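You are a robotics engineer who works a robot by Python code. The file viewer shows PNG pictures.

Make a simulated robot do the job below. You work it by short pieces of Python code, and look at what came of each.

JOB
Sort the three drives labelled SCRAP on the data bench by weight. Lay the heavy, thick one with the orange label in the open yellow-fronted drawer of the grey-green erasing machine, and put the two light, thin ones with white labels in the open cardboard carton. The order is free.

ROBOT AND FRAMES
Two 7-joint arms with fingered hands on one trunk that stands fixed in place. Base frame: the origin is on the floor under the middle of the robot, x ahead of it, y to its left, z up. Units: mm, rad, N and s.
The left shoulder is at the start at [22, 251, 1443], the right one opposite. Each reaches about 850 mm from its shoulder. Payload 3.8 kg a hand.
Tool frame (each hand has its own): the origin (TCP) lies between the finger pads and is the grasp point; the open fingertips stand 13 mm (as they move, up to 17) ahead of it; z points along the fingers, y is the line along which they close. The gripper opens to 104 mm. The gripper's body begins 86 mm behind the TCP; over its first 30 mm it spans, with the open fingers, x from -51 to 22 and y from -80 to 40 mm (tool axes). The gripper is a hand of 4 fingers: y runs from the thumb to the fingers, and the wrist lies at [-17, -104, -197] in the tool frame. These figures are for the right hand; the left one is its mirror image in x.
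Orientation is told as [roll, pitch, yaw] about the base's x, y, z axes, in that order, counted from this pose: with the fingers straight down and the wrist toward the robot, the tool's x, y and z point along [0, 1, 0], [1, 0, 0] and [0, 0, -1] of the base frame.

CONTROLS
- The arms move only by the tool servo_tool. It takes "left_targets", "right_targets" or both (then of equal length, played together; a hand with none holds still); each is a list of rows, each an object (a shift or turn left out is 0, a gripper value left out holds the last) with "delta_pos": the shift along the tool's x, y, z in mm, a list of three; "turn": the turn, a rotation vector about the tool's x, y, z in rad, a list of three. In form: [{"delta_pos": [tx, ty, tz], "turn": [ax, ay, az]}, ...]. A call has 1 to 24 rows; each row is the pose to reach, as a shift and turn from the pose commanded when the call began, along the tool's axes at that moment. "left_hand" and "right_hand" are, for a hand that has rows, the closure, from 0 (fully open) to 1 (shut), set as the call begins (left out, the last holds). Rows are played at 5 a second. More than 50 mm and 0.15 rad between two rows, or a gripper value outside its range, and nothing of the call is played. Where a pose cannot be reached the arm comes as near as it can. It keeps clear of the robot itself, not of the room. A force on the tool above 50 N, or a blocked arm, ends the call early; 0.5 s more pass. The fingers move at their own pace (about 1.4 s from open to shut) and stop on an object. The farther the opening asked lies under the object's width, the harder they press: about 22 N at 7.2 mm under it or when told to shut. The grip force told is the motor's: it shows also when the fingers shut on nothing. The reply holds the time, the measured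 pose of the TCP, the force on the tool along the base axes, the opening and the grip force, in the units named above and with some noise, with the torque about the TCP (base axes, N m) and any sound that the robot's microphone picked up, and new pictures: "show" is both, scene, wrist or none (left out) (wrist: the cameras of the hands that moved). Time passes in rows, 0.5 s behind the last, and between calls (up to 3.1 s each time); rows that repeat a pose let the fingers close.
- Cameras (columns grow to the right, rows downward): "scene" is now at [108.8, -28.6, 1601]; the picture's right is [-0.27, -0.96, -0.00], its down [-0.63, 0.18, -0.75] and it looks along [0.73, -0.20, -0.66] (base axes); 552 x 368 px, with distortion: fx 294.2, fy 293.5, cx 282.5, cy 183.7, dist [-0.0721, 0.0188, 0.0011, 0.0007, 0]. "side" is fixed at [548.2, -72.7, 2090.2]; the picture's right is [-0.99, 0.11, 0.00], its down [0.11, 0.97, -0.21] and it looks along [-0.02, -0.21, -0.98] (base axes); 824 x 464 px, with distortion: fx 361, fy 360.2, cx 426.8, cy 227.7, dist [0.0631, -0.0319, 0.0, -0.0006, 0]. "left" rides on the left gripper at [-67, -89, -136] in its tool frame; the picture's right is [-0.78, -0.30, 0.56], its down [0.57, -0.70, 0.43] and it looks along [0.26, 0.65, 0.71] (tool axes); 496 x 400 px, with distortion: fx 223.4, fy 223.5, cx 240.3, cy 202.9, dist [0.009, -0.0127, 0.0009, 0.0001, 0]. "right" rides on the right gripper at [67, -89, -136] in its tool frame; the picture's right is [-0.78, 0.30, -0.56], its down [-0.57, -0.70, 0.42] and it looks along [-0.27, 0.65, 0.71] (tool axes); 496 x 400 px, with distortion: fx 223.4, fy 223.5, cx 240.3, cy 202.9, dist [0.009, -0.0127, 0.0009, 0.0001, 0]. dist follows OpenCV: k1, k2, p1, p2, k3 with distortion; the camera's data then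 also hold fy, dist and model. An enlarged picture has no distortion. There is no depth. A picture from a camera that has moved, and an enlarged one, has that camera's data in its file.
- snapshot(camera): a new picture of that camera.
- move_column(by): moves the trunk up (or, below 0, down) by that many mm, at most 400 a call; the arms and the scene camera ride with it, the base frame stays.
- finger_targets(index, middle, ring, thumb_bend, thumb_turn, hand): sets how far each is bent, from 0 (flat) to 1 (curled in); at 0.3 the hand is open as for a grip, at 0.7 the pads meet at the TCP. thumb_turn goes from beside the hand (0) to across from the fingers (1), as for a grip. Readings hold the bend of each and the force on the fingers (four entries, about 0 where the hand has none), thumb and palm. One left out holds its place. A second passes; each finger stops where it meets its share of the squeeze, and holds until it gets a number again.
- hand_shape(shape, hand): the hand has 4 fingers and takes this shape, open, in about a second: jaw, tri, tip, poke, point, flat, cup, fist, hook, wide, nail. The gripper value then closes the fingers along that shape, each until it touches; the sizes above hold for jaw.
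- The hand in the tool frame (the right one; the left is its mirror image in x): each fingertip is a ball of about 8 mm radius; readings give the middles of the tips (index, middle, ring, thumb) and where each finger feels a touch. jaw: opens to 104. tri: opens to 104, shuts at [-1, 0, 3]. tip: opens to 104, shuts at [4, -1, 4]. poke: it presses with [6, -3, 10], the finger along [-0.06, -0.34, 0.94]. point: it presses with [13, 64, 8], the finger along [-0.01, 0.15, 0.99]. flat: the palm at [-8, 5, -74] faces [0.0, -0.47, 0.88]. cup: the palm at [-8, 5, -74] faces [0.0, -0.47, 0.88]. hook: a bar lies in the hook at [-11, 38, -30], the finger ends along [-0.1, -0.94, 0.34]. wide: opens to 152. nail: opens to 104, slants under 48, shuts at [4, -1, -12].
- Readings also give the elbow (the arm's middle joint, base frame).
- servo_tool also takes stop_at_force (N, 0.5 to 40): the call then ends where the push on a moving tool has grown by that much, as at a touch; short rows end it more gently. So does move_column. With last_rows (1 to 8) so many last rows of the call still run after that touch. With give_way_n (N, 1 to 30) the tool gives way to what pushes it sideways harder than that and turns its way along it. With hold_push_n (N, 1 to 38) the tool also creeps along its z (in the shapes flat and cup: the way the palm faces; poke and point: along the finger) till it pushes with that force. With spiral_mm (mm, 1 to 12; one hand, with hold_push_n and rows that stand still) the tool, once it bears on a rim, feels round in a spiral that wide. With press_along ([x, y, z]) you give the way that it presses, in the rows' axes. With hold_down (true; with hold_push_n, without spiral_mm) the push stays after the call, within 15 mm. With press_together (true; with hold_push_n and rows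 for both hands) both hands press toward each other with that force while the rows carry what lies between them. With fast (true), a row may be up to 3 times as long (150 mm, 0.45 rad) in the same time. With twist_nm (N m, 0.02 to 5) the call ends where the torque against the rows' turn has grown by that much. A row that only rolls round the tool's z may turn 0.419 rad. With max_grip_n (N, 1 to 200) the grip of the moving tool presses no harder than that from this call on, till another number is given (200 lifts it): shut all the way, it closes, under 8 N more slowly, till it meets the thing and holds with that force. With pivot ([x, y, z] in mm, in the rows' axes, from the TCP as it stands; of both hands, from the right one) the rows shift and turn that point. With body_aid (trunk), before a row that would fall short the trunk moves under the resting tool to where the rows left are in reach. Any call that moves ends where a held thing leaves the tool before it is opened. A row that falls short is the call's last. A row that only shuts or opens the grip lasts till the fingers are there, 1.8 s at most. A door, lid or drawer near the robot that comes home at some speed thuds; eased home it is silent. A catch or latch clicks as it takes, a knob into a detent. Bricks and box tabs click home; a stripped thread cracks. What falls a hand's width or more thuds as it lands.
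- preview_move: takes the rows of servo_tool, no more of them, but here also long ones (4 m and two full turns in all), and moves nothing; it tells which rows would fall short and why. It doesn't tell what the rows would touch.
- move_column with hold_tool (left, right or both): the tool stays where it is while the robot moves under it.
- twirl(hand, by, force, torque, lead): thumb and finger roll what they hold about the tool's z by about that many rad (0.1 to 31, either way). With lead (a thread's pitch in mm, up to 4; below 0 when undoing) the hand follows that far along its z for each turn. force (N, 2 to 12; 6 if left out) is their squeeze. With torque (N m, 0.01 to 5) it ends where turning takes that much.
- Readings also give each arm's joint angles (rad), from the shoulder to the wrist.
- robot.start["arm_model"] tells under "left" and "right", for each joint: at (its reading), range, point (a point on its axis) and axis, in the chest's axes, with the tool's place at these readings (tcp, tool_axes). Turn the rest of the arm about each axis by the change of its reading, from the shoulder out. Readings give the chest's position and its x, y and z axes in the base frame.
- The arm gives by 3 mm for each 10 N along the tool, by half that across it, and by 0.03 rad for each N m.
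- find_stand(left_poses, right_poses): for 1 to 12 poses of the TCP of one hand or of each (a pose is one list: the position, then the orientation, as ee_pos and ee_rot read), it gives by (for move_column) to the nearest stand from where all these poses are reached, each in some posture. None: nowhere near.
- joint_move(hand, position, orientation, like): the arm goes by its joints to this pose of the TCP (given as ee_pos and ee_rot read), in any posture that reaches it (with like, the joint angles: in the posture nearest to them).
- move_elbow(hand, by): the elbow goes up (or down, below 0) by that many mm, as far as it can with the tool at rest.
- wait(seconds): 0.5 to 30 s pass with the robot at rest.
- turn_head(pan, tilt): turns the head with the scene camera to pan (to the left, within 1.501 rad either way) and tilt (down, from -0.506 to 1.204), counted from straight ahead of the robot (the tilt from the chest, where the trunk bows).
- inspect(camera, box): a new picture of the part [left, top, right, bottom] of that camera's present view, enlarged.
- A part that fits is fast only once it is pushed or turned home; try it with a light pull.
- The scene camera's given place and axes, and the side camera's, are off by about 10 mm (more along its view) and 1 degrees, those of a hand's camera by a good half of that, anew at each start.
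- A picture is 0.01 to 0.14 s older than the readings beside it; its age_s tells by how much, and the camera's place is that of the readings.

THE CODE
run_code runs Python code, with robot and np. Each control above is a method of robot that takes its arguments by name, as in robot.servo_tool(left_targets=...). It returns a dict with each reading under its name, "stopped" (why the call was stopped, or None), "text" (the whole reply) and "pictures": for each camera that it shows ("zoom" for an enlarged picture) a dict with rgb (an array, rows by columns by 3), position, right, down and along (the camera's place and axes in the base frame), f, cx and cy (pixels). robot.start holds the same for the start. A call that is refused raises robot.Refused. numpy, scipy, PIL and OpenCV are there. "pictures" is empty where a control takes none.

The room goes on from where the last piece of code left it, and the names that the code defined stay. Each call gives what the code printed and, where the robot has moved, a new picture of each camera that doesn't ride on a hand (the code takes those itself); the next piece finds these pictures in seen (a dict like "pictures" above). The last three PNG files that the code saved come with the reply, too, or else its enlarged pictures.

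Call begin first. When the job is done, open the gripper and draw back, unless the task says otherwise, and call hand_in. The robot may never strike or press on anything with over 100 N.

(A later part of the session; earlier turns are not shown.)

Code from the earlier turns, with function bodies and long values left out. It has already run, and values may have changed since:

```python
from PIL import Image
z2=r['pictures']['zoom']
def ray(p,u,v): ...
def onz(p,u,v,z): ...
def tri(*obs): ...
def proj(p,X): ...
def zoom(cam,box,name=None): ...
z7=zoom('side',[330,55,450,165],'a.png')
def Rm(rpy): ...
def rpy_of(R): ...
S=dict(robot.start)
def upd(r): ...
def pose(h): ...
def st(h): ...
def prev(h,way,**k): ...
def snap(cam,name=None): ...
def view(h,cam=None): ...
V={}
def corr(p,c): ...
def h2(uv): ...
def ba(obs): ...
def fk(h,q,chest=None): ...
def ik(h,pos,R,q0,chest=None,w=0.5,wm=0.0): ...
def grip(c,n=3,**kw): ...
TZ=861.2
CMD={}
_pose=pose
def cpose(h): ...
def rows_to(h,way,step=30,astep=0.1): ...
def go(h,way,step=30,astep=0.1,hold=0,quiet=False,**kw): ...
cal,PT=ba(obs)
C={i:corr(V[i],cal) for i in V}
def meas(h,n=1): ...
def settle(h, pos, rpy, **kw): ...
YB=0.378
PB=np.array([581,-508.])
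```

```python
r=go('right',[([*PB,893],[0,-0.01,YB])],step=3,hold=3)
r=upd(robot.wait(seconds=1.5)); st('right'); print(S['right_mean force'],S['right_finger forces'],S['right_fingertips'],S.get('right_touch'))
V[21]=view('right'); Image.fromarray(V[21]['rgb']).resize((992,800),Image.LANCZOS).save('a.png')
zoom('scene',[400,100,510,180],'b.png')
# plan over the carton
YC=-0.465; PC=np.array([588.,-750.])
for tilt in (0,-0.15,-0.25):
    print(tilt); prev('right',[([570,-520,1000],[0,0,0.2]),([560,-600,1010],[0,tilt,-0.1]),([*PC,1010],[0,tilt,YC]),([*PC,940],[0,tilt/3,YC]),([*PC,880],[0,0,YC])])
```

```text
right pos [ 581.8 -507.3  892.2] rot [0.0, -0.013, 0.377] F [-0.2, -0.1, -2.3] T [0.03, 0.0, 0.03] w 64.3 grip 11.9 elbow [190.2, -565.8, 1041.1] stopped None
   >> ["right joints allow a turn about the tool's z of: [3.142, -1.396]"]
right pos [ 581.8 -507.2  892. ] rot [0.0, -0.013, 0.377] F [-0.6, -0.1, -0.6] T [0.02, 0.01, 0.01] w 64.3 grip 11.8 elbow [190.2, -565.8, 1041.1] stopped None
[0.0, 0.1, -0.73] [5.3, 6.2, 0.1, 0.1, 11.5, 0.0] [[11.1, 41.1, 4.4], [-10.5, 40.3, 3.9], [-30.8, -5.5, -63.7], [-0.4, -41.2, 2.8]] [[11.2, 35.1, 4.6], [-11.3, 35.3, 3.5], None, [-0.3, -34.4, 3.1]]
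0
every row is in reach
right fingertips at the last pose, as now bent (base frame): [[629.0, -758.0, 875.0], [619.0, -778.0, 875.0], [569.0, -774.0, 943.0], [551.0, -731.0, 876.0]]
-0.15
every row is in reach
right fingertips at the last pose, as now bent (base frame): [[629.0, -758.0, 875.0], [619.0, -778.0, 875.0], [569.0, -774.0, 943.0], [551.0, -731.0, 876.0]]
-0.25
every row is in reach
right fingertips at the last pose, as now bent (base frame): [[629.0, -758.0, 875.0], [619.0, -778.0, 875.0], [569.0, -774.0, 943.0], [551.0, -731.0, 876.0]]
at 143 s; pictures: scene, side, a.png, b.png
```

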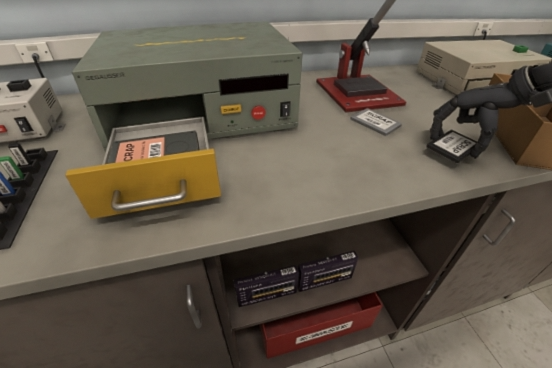

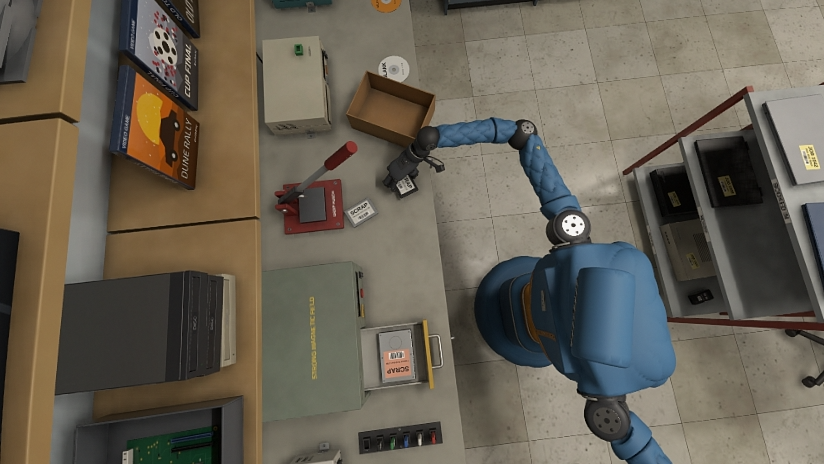

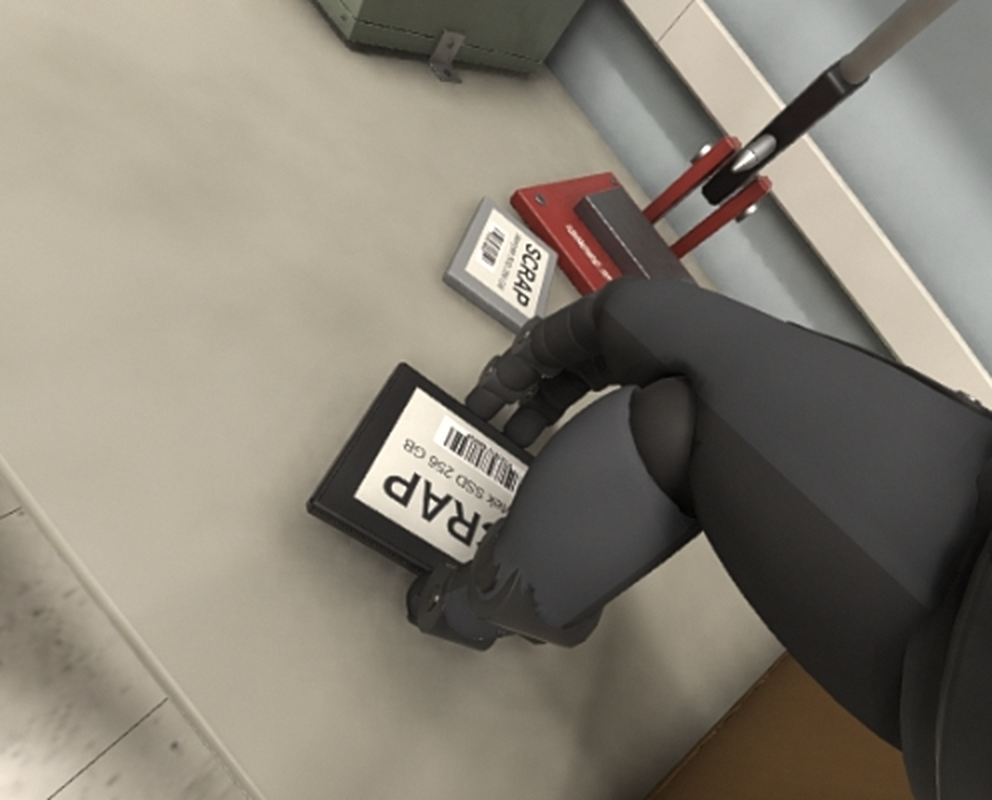

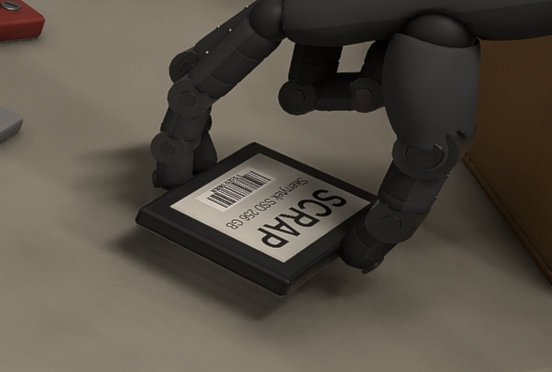

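```python
go('right',[([575,-505,1005],[0,0,0.25])],step=14)
go('right',[([560,-600,1008],[0,-0.1,-0.1]),([*PC,1008],[0,-0.12,YC])],step=14,astep=0.05,hold=1)
print(S['right_finger forces'],S['right_joint angles'])
V[22]=view('right'); Image.fromarray(V[22]['rgb']).resize((992,800),Image.LANCZOS).save('a.png')
zoom('side',[330,55,450,165],'b.png')
r=upd(robot.turn_head(pan=-0.75,tilt=0.55))
```

```text
right pos [ 574.5 -505.4 1003.5] rot [0.001, -0.005, 0.248] F [0.4, -0.5, -0.4] T [-0.02, -0.05, -0.02] w 64.1 grip 12.1 elbow [208.1, -555.2, 1063.9] stopped None
   >> ["right joints allow a turn about the tool's z of: [2.618, -1.222]"]
right pos [ 586.1 -750.3 1006.5] rot [-0.002, -0.123, -0.467] F [0.4, 0.2, -1.3] T [-0.04, -0.03, 0.01] w 64.1 grip 12.0 elbow [241.1, -545.6, 1081.0] stopped None
   >> ["right joints allow a turn about the tool's z of: [1.222, -0.175]"]
[5.2, 6.1, 0.1, 0.0, 11.4, 0.0] [1.953, 1.211, -1.127, 0.756, 1.204, -1.236, -0.066]
at 151 s; pictures: scene, side, a.png, b.png
```

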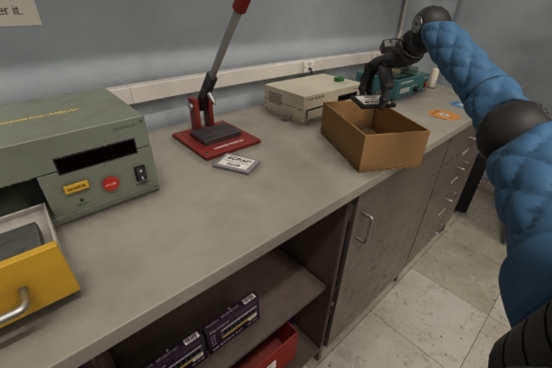

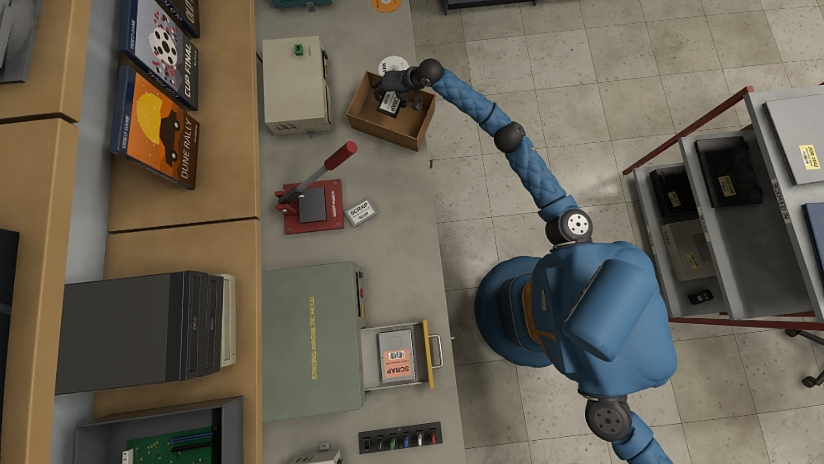

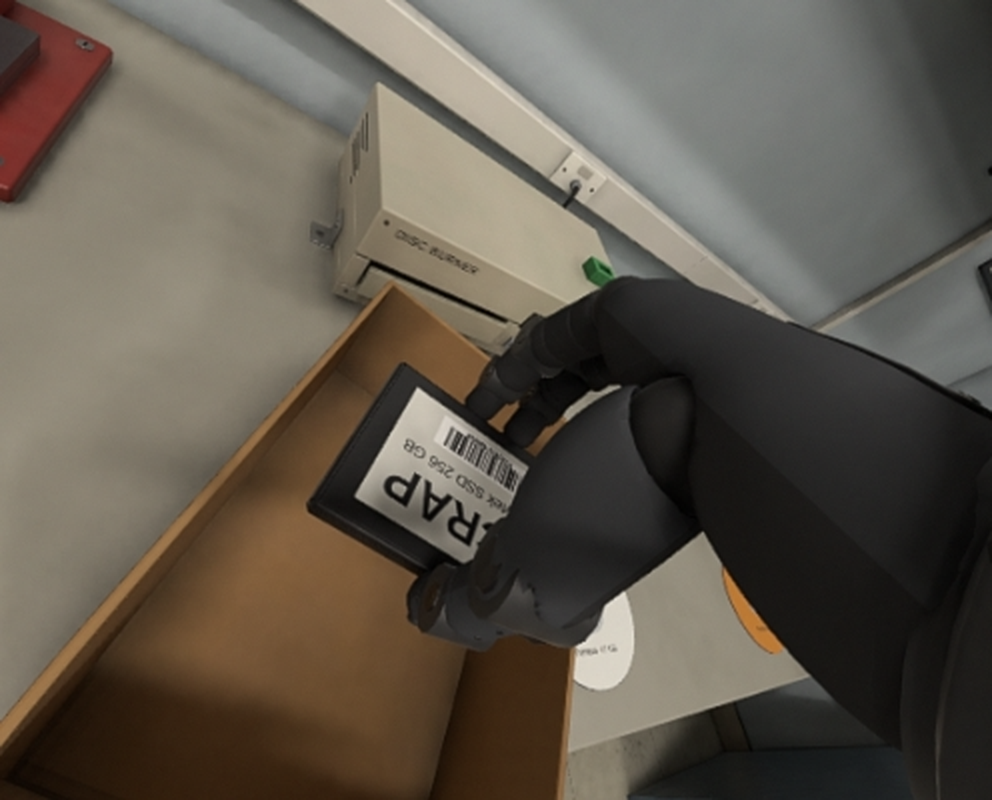

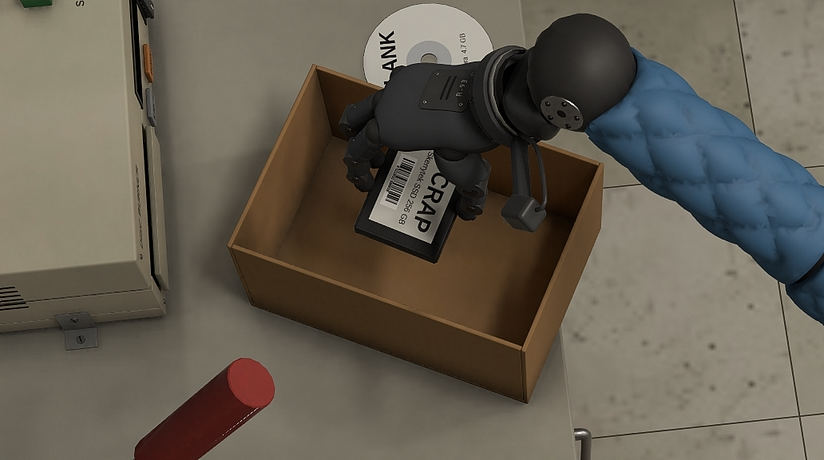

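```python
C[22]=corr(V[22],cal)
u=np.array([np.cos(YC),np.sin(YC)]); w=np.array([u[1],-u[0]])
print('FL',tri((C[22],*h2((392,283))),(z7,229,246)))
for q in [(392,283),(0,722),(573,660),(567,798)]:
    X=onz(C[22],*h2(q),964); print(X,'along',(X[:2]-PC)@u,'across',(X[:2]-PC)@w)
PC=PC+4*w+3*u
r=go('right',[([*PC,950],[0,-0.04,YC]),([*PC,895],[0,-0.012,YC])],step=7,stop_at_force=3,hold=1)
zoom('side',[330,55,450,165],'b.png')
if r['stopped'] is None:
    r=go('right',[([*PC,870],[0,-0.012,YC])],step=1.3,stop_at_force=2.5)
    upd(robot.wait(seconds=1)); print(S['right_mean force'],S['right_finger forces'])
V[23]=view('right'); Image.fromarray(V[23]['rgb']).resize((992,800),Image.LANCZOS).save('a.png')
```

```text
FL (array([ 747.54, -742.42,  959.04]), [2.6, 2.6])
[ 742.88 -742.61  964.  ] along 135.11623055616218 across -76.05597377395301
[ 533.38 -631.8   964.  ] along -101.82012596000844 across -81.15871538597119
[ 530.52 -829.1   964.  ] along -15.902459995055017 across 96.47823564801786
[ 484.15 -808.33  964.  ] along -66.66827114936584 across 98.70465562555992
right pos [ 589.7 -754.2  894.5] rot [0.005, -0.024, -0.464] F [-0.9, 0.7, -0.8] T [-0.01, -0.02, 0.02] w 64.0 grip 11.8 elbow [250.1, -542.2, 1038.6] stopped None
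   >> ["right joints allow a turn about the tool's z of: [1.222, -0.175]"]
right pos [ 589.6 -754.3  877.1] rot [0.005, -0.021, -0.464] F [-0.3, -0.5, 0.3] T [0.02, 0.02, 0.0] w 63.9 grip 12.3 elbow [244.3, -542.5, 1037.9] stopped stopped in row 16 (right hand): the force on the tool changed by as much as was asked; the commanded pose now lies on the row's line, as far along as the tool got
   >> ["right joints allow a turn about the tool's z of: [1.222, -0.175]", "stopped in row 16 (right hand): the force on the tool changed by as much as was asked; the commanded pose now lies on the row's line, as far along as the tool got"]
[0.16, -0.08, -0.25] [6.0, 5.6, 0.0, 0.0, 11.8, 0.1]
at 161 s; pictures: scene, side, b.png, a.png
```

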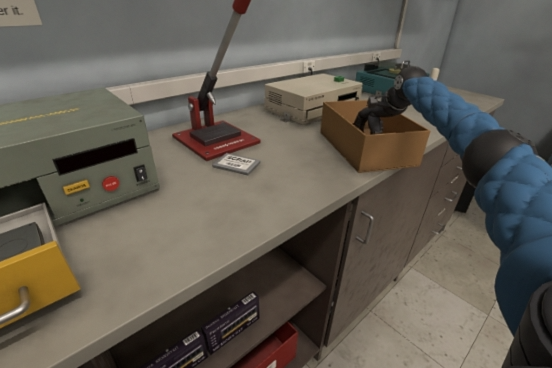

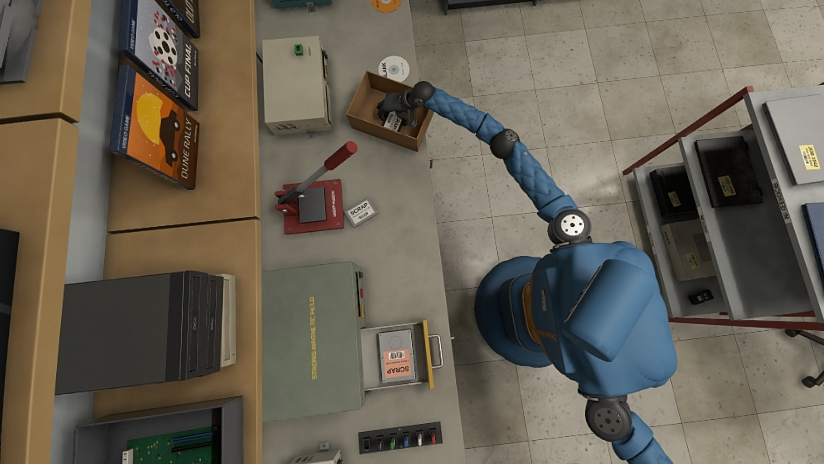

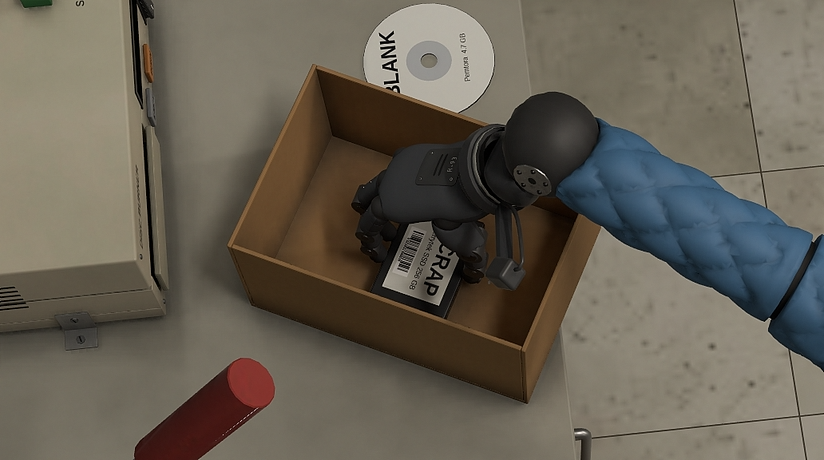

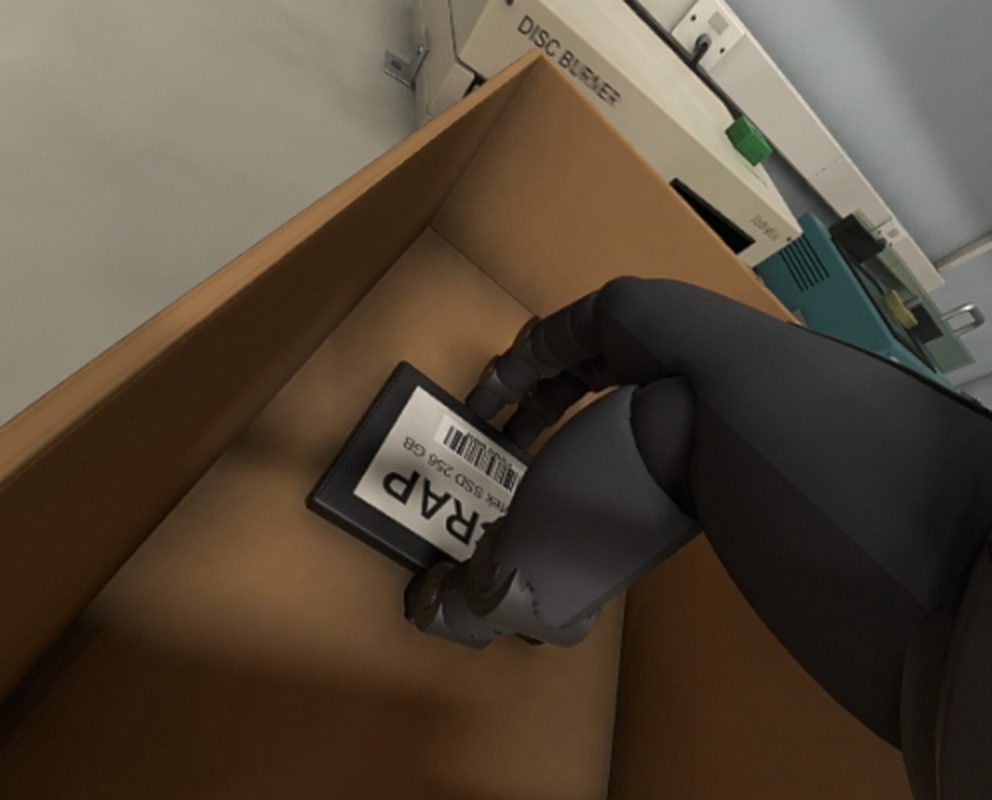

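```python
grip(0.17,n=6); st('right')
p,_=pose('right')
r=go('right',[([p[0],p[1],930],[0,-0.03,YC]),([p[0],p[1],1008],[0,-0.12,YC])],step=10,stop_at_force=4)
V[24]=view('right'); Image.fromarray(V[24]['rgb']).resize((992,800),Image.LANCZOS).save('a.png')
if r['stopped'] is None:
    go('right',[([560,-600,1008],[0,-0.1,-0.3]),([580,-420,990],[0,0,-0.5])],step=25)
zoom('side',[330,55,450,165],'b.png')
YG=0.451-np.pi/2; PG=np.array([739.6,-419.8])
prev('right',[([*PG,930],[0,0,YG]),([*PG,872],[0,-0.015,YG])])
```

```text
0.17 w 86.4 f 0.1 [[11.3, 50.8, 4.1], [-11.4, 51.2, 4.4], [-29.7, -7.5, -54.1], [-0.2, -51.8, 2.7]] [0.0, 0.0, 0.0, 0.0, 0.0, 0.0] None
right pos [ 588.9 -753.9  876.9] rot [0.005, -0.021, -0.464] F [0.0, 0.0, -0.8] T [0.01, 0.02, -0.04] w 86.4 grip 0.1 elbow [243.2, -543.5, 1035.5] stopped None
right pos [ 589.5 -755.4 1007.9] rot [-0.004, -0.112, -0.464] F [-0.1, 0.5, -0.3] T [0.04, 0.01, -0.01] w 86.4 grip 0.1 elbow [252.5, -535.9, 1079.3] stopped None
   >> ["right joints allow a turn about the tool's z of: [1.222, -0.175]"]
right pos [ 581.2 -420.5  989.1] rot [-0.001, 0.005, -0.503] F [0.7, -0.2, 1.7] T [0.01, 0.01, -0.03] w 86.4 grip 0.1 elbow [254.4, -537.7, 1060.2] stopped None
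   >> ["right joints allow a turn about the tool's z of: [1.92, -2.269]"]
every row is in reach
right fingertips at the last pose, as now bent (base frame): [[772.0, -462.0, 868.0], [752.0, -472.0, 868.0], [710.0, -427.0, 925.0], [717.0, -374.0, 868.0]]
at 173 s; pictures: scene, side, a.png, b.png
```

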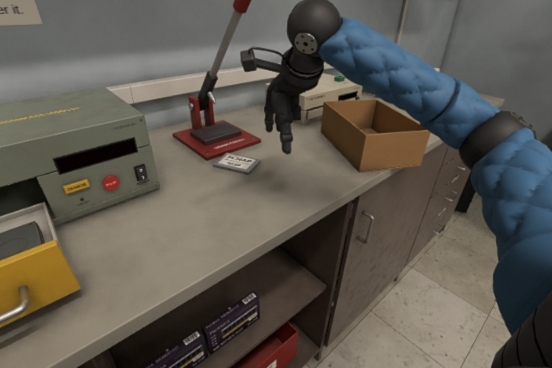

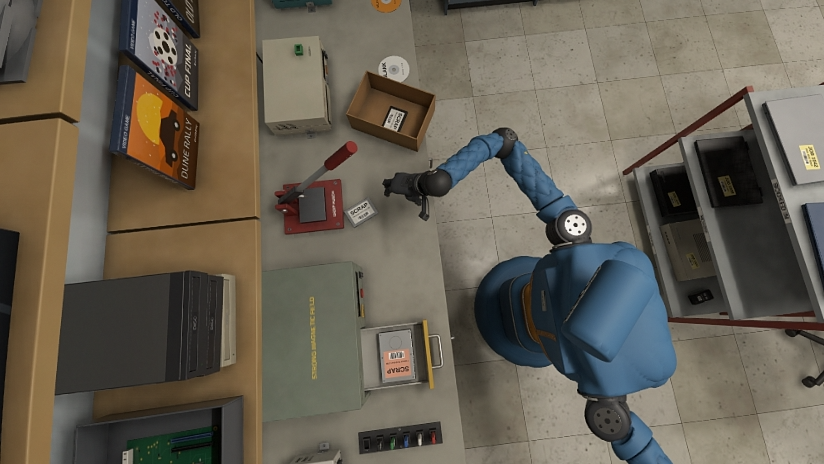

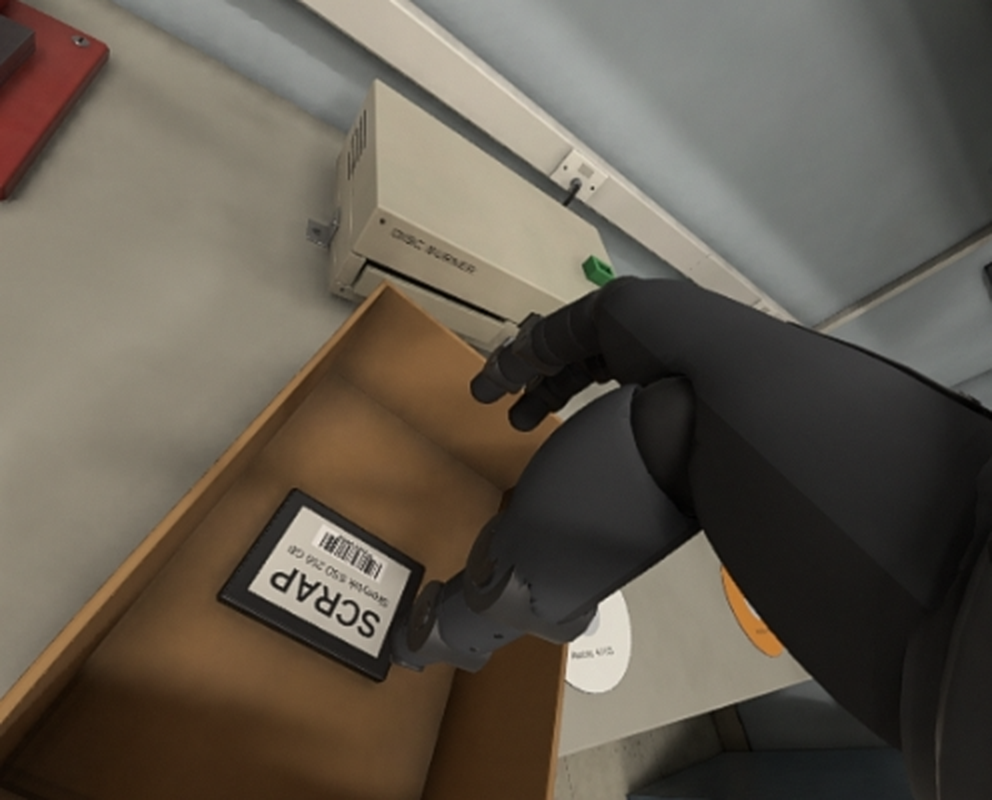

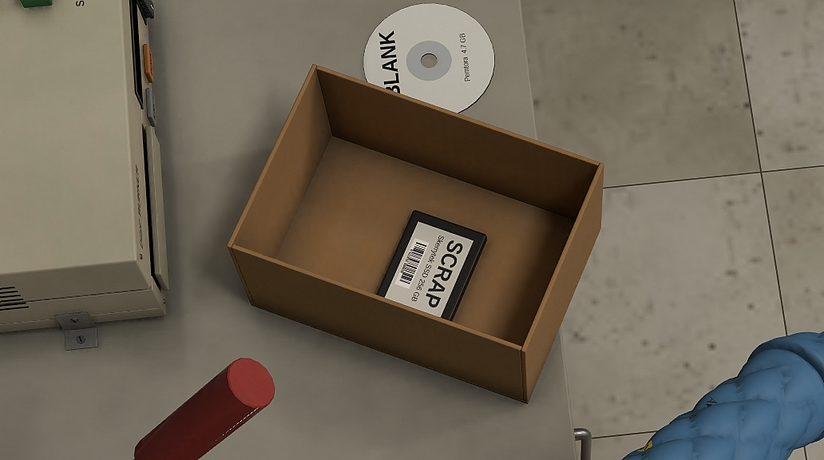

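```python
go('right',[([640,-410,940],[0,0,-0.8]),([*PG,925],[0,-0.015,YG])],step=15,astep=0.06,right_hand=0.08,hold=1)
CMD.pop('right')
go('right',[([*PG,895],[0,-0.015,YG])],step=8,hold=2,stop_at_force=4)
print(S['right_joint angles'])
V[25]=view('right'); Image.fromarray(V[25]['rgb']).resize((992,800),Image.LANCZOS).save('a.png')
zoom('scene',[160,90,310,200],'b.png'); zoom('side',[300,160,420,260],'c.png')
C[25]=corr(V[25],cal); print(S['right_fingertips'])
for n in ('g1','g2','g3','g4'): print(n,proj(C[25],[*PT[n][:2],870.3])*2+0.5)
```

```text
right pos [ 742.2 -420.7  924.8] rot [-0.004, -0.014, -1.119] F [-0.6, 0.0, -0.2] T [-0.01, -0.01, -0.05] w 94.1 grip 0.0 elbow [392.2, -402.2, 1058.2] stopped None
   >> ["right joints allow a turn about the tool's z of: [0.349, -1.745]"]
right pos [ 738.2 -419.2  893.6] rot [-0.005, -0.014, -1.119] F [-0.1, 0.2, -0.1] T [0.01, -0.02, 0.03] w 94.1 grip 0.1 elbow [388.7, -406.3, 1041.1] stopped None
   >> ["right joints allow a turn about the tool's z of: [0.349, -1.745]"]
[1.768, 0.59, -1.312, 0.965, 0.75, -1.66, 1.384]
[[11.7, 55.1, 3.9], [-10.8, 56.2, 4.8], [-29.7, -7.5, -54.1], [0.3, -56.0, 1.8]]
g1 [331.67 510.93]
g2 [497.42 609.98]
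g3 [526.74 503.89]
g4 [394.97 407.82]
at 178 s; pictures: scene, side, a.png, b.png, c.png
```

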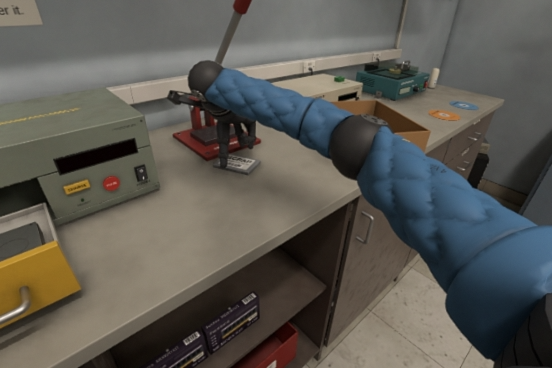

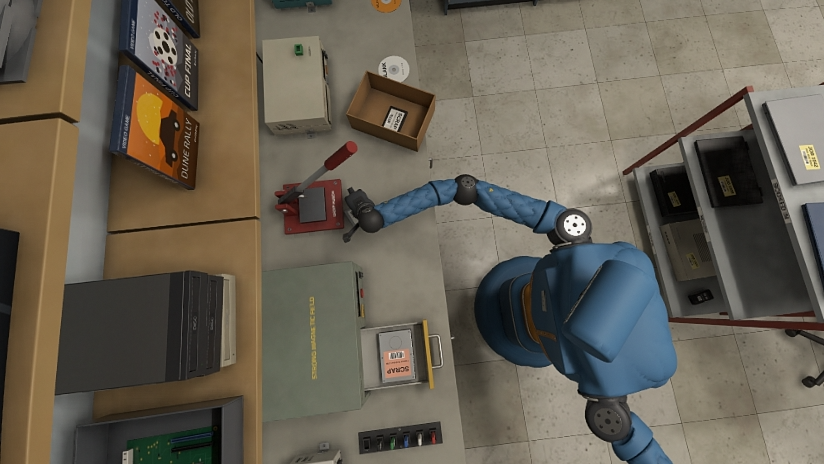

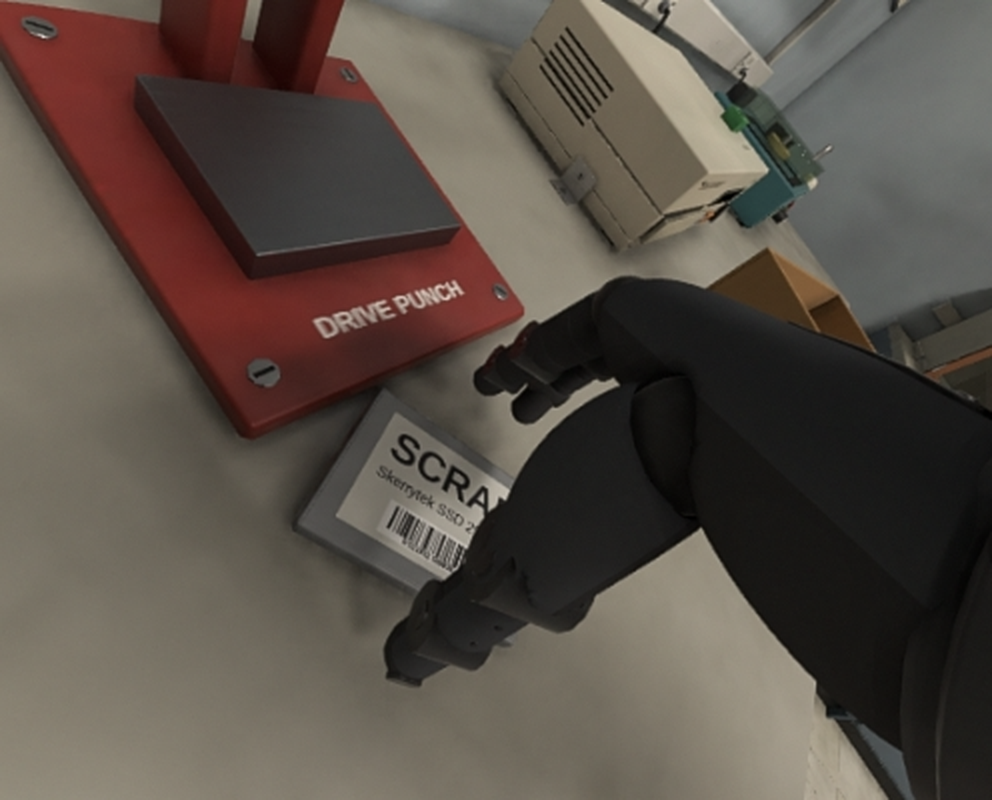

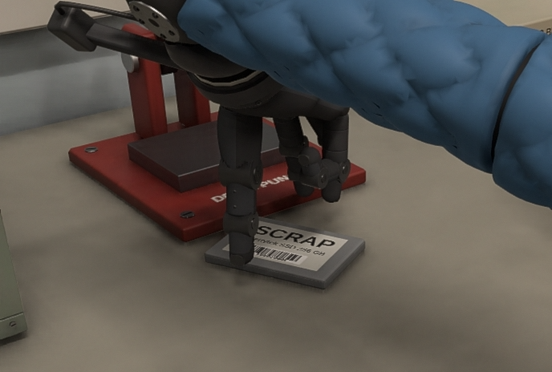

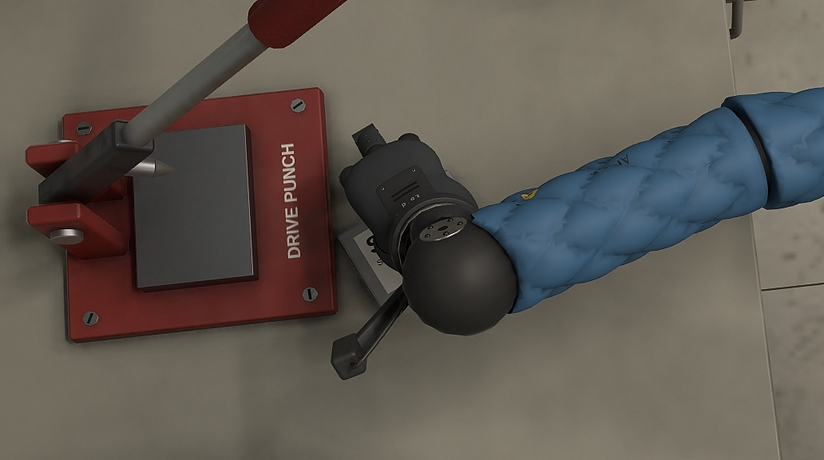

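```python
r=go('right',[([*PG,880],[0,-0.018,YG])],step=7,hold=1,right_hand=0.16,stop_at_force=3)
r=go('right',[([*PG,868],[0,-0.018,YG])],step=1,stop_at_force=2.5)
print(S['right_fingertips'],S['right_finger forces'])
r=grip(1.0,n=8,max_grip_n=12); st('right'); print(S.get('right_touch'))
if 60<S['right_width']<72:
    r=go('right',[([PG[0]-1,PG[1],880],[0,-0.012,YG]),([PG[0]-6,PG[1],895],[0,-0.01,YG])],step=3,hold=3)
    r=upd(robot.wait(seconds=1.5)); st('right'); print(S['right_mean force'],S['right_finger forces'],S.get('right_touch'))
V[26]=view('right'); Image.fromarray(V[26]['rgb']).resize((992,800),Image.LANCZOS).save('a.png')
zoom('scene',[180,110,290,190],'b.png')
```

```text
right pos [ 738.  -420.3  878.6] rot [-0.007, -0.014, -1.118] F [0.2, 0.9, 0.0] T [0.0, 0.01, 0.03] w 87.4 grip 0.0 elbow [385.6, -407.2, 1033.8] stopped None
   >> ["right joints allow a turn about the tool's z of: [0.349, -1.745]"]
right pos [ 738.1 -418.5  872.5] rot [-0.006, -0.017, -1.117] F [-0.6, -0.7, 1.6] T [-0.14, -0.06, 0.03] w 86.5 grip 0.0 elbow [387.7, -405.8, 1031.8] stopped stopped in row 11 (right hand): the force on the tool changed by as much as was asked; the commanded pose now lies on the row's line, as far along as the tool got
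   >> ["right joints allow a turn about the tool's z of: [0.349, -1.92]", "stopped in row 11 (right hand): the force on the tool changed by as much as was asked; the commanded pose now lies on the row's line, as far along as the tool got"]
[[10.8, 51.1, 3.9], [-11.4, 52.1, 4.3], [-29.7, -7.5, -54.1], [-0.1, -51.6, 2.7]] [0.1, 2.1, 0.0, 0.0, 0.1, 0.1]
1.0 w 65.8 f 12.5 [[10.8, 40.8, 3.8], [-11.1, 40.6, 4.0], [-29.1, -6.9, -62.6], [0.1, -40.3, 3.0]] [5.5, 5.1, 0.1, 0.1, 14.9, 0.0] None
right pos [ 737.  -419.   872.5] rot [0.0, -0.013, -1.119] F [0.0, 1.6, 3.4] T [0.21, 0.08, -0.03] w 65.8 grip 12.5 elbow [387.5, -409.4, 1030.7] stopped None
[[9.8, 36.2, 3.5], [-11.2, 35.9, 4.3], None, [1.4, -37.5, 5.5]]
right pos [ 735.5 -420.2  895.3] rot [-0.004, -0.021, -1.118] F [0.8, -1.0, -0.4] T [0.03, 0.02, 0.04] w 65.4 grip 12.2 elbow [386.6, -411.6, 1039.9] stopped None
   >> ["right joints allow a turn about the tool's z of: [0.524, -1.745]"]
right pos [ 735.5 -420.2  895.1] rot [-0.004, -0.021, -1.118] F [0.2, 0.1, -1.5] T [-0.02, 0.03, 0.0] w 65.4 grip 11.8 elbow [386.6, -411.6, 1039.9] stopped None
[0.01, 0.03, -0.82] [5.6, 5.6, 0.0, 0.0, 11.1, 0.0] [[10.3, 35.8, 4.1], [-10.2, 36.5, 3.9], None, [-0.2, -33.9, 3.2]]
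at 188 s; pictures: scene, side, a.png, b.png
```

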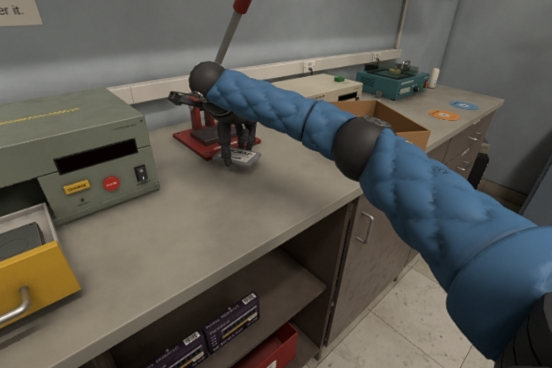

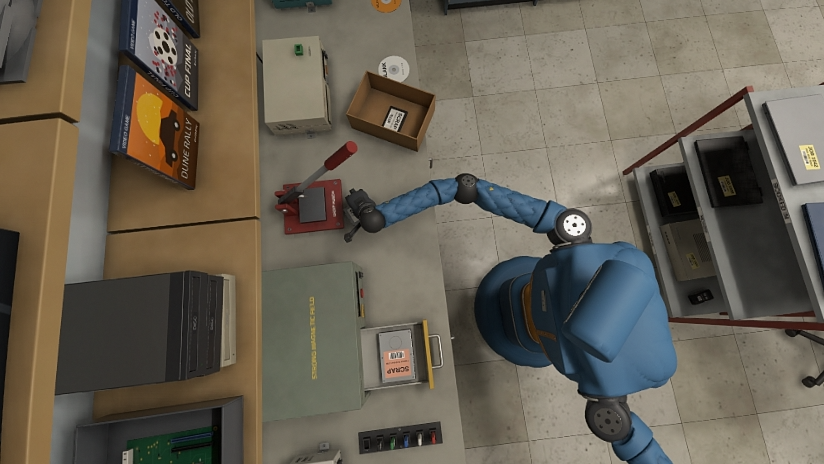

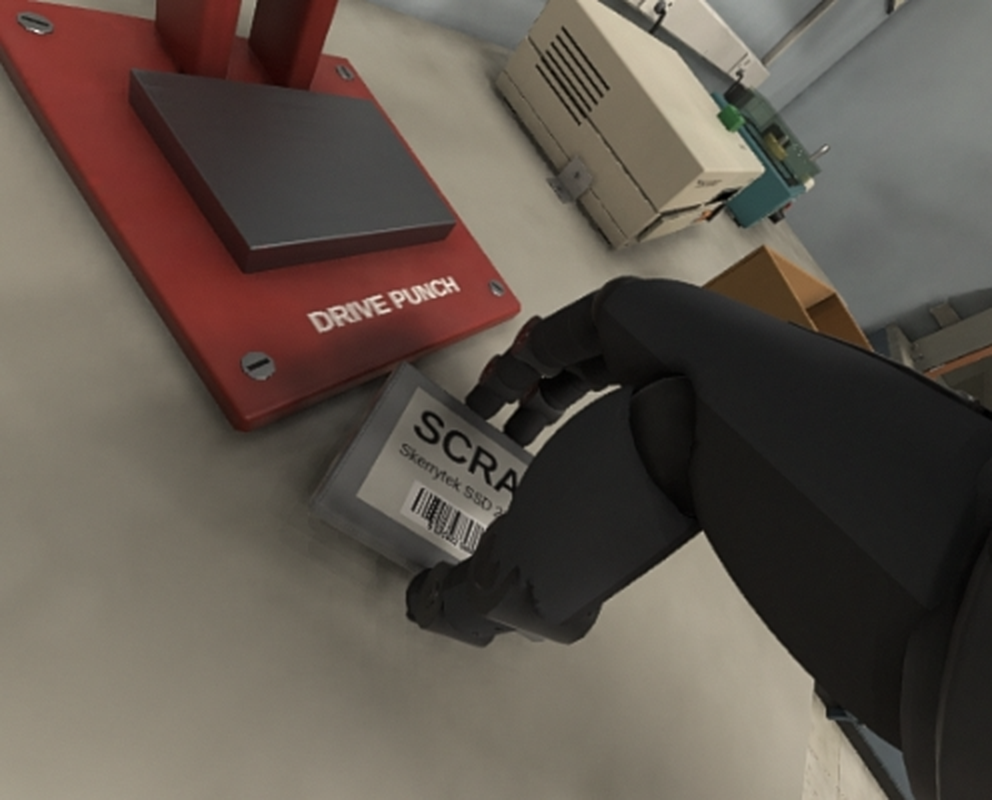

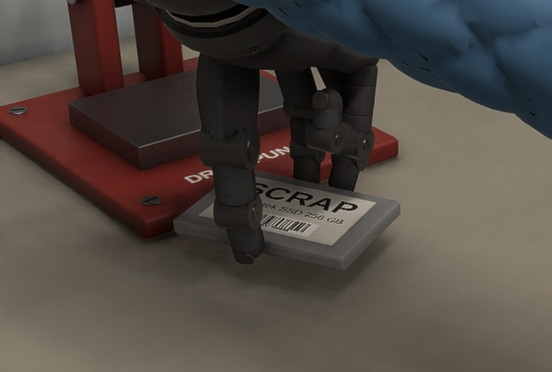

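```python
go('right',[([690,-420,925],[0,0,-1.0]),([590,-450,950],[0,0,-0.6]),([565,-500,1008],[0,-0.05,-0.45])],step=14,astep=0.06)
PC2=np.array([589.3,-754.2])
go('right',[([560,-600,1008],[0,-0.1,-0.4]),([*PC2,1008],[0,-0.12,YC])],step=14,astep=0.05,hold=1)
print(S['right_finger forces'],S['right_joint angles'])
V[27]=view('right'); Image.fromarray(V[27]['rgb']).resize((992,800),Image.LANCZOS).save('a.png')
zoom('side',[330,55,450,165],'b.png')
```

```text
right pos [ 564.4 -499.6 1005.5] rot [-0.004, -0.052, -0.454] F [0.2, -0.2, -0.3] T [-0.01, 0.0, -0.01] w 65.3 grip 12.3 elbow [206.9, -557.4, 1054.4] stopped None
   >> ["right joints allow a turn about the tool's z of: [2.094, -1.92]"]
right pos [ 586.7 -752.9 1008.4] rot [-0.007, -0.124, -0.466] F [0.4, 0.2, -1.2] T [0.05, -0.02, 0.0] w 65.2 grip 12.1 elbow [244.6, -540.6, 1075.8] stopped None
   >> ["right joints allow a turn about the tool's z of: [1.222, -0.175]"]
[5.5, 5.4, 0.1, 0.0, 11.1, 0.0] [1.894, 1.187, -0.991, 0.726, 1.131, -1.255, -0.099]
at 197 s; pictures: scene, side, a.png, b.png
```

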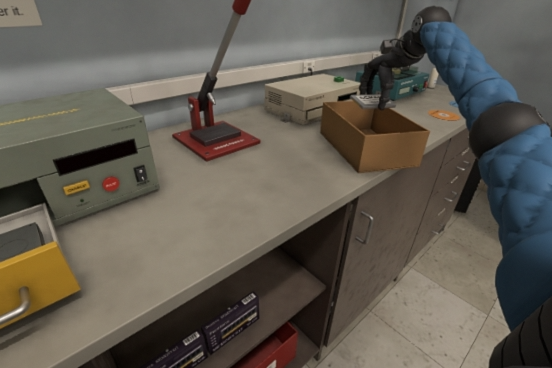

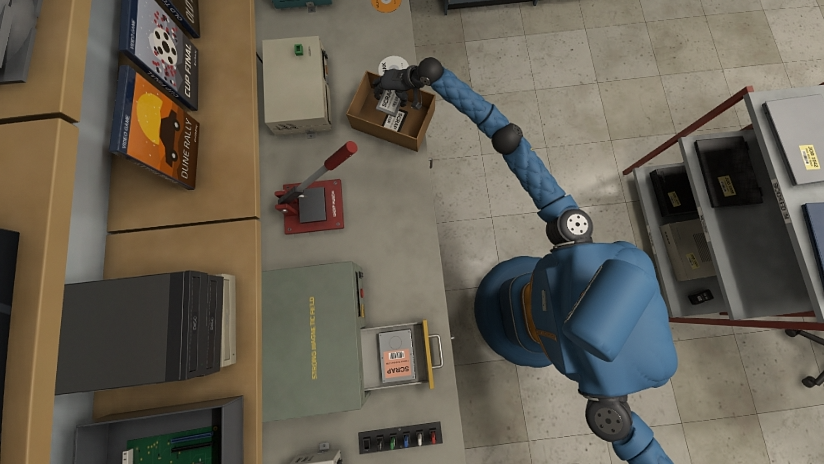

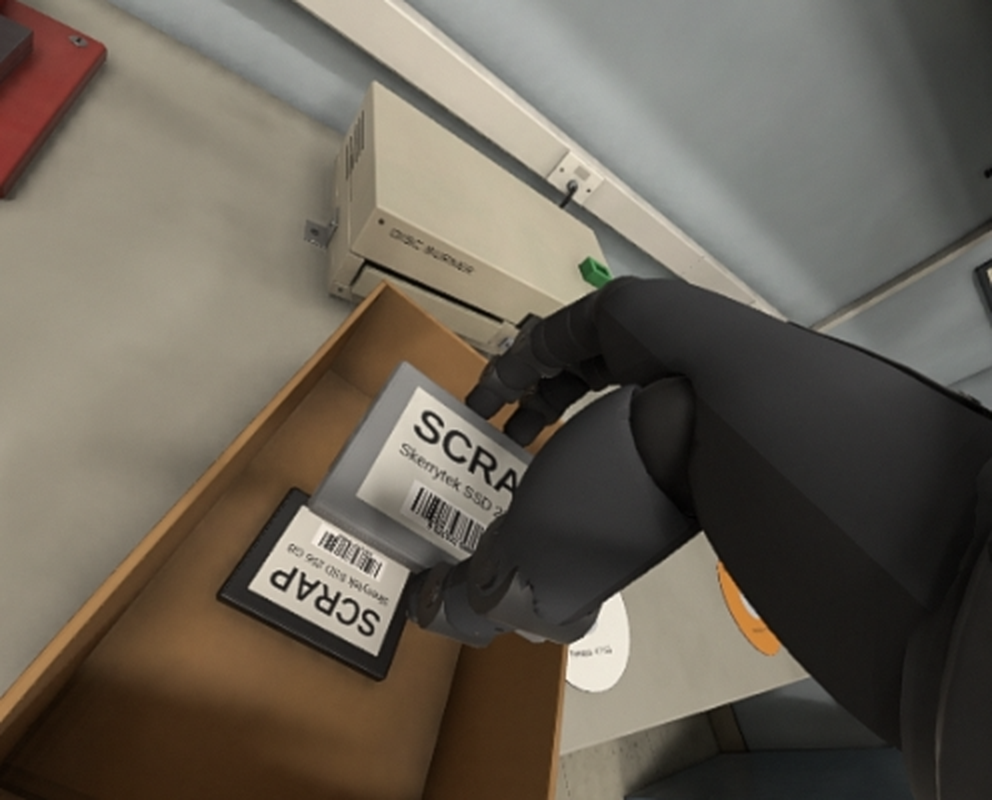

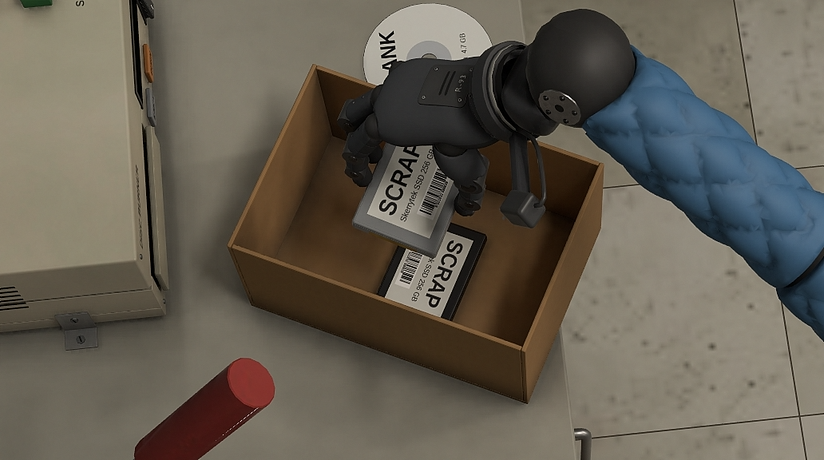

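```python
PC3=PC2+np.array([1.5,-1.0])
r=go('right',[([*PC3,950],[0,-0.04,YC]),([*PC3,902],[0,-0.012,YC])],step=7,stop_at_force=3,hold=1)
if r['stopped'] is None:
    r=go('right',[([*PC3,879],[0,-0.012,YC])],step=1.2,stop_at_force=2.5)
    upd(robot.wait(seconds=1)); print(S['right_mean force'],S['right_finger forces'])
V[28]=view('right'); Image.fromarray(V[28]['rgb']).resize((992,800),Image.LANCZOS).save('a.png')
zoom('side',[330,55,450,165],'b.png');
```

```text
right pos [ 590.4 -755.1  902.5] rot [-0.005, -0.015, -0.464] F [-1.0, 1.1, -0.4] T [0.01, 0.01, 0.0] w 65.2 grip 11.4 elbow [253.4, -538.2, 1043.0] stopped None
   >> ["right joints allow a turn about the tool's z of: [1.222, -0.175]"]
right pos [ 589.5 -756.   885.4] rot [-0.005, -0.015, -0.464] F [1.0, -0.5, 1.0] T [-0.01, 0.0, 0.0] w 63.0 grip 12.3 elbow [251.4, -541.4, 1036.1] stopped stopped in row 17 (right hand): the force on the tool changed by as much as was asked; the commanded pose now lies on the row's line, as far along as the tool got
   >> ["right joints allow a turn about the tool's z of: [1.222, -0.175]", "stopped in row 17 (right hand): the force on the tool changed by as much as was asked; the commanded pose now lies on the row's line, as far along as the tool got"]
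[0.08, -0.07, 0.28] [5.8, 5.5, 0.1, 0.0, 11.2, 0.1]
at 207 s; pictures: scene, side, a.png, b.png
```

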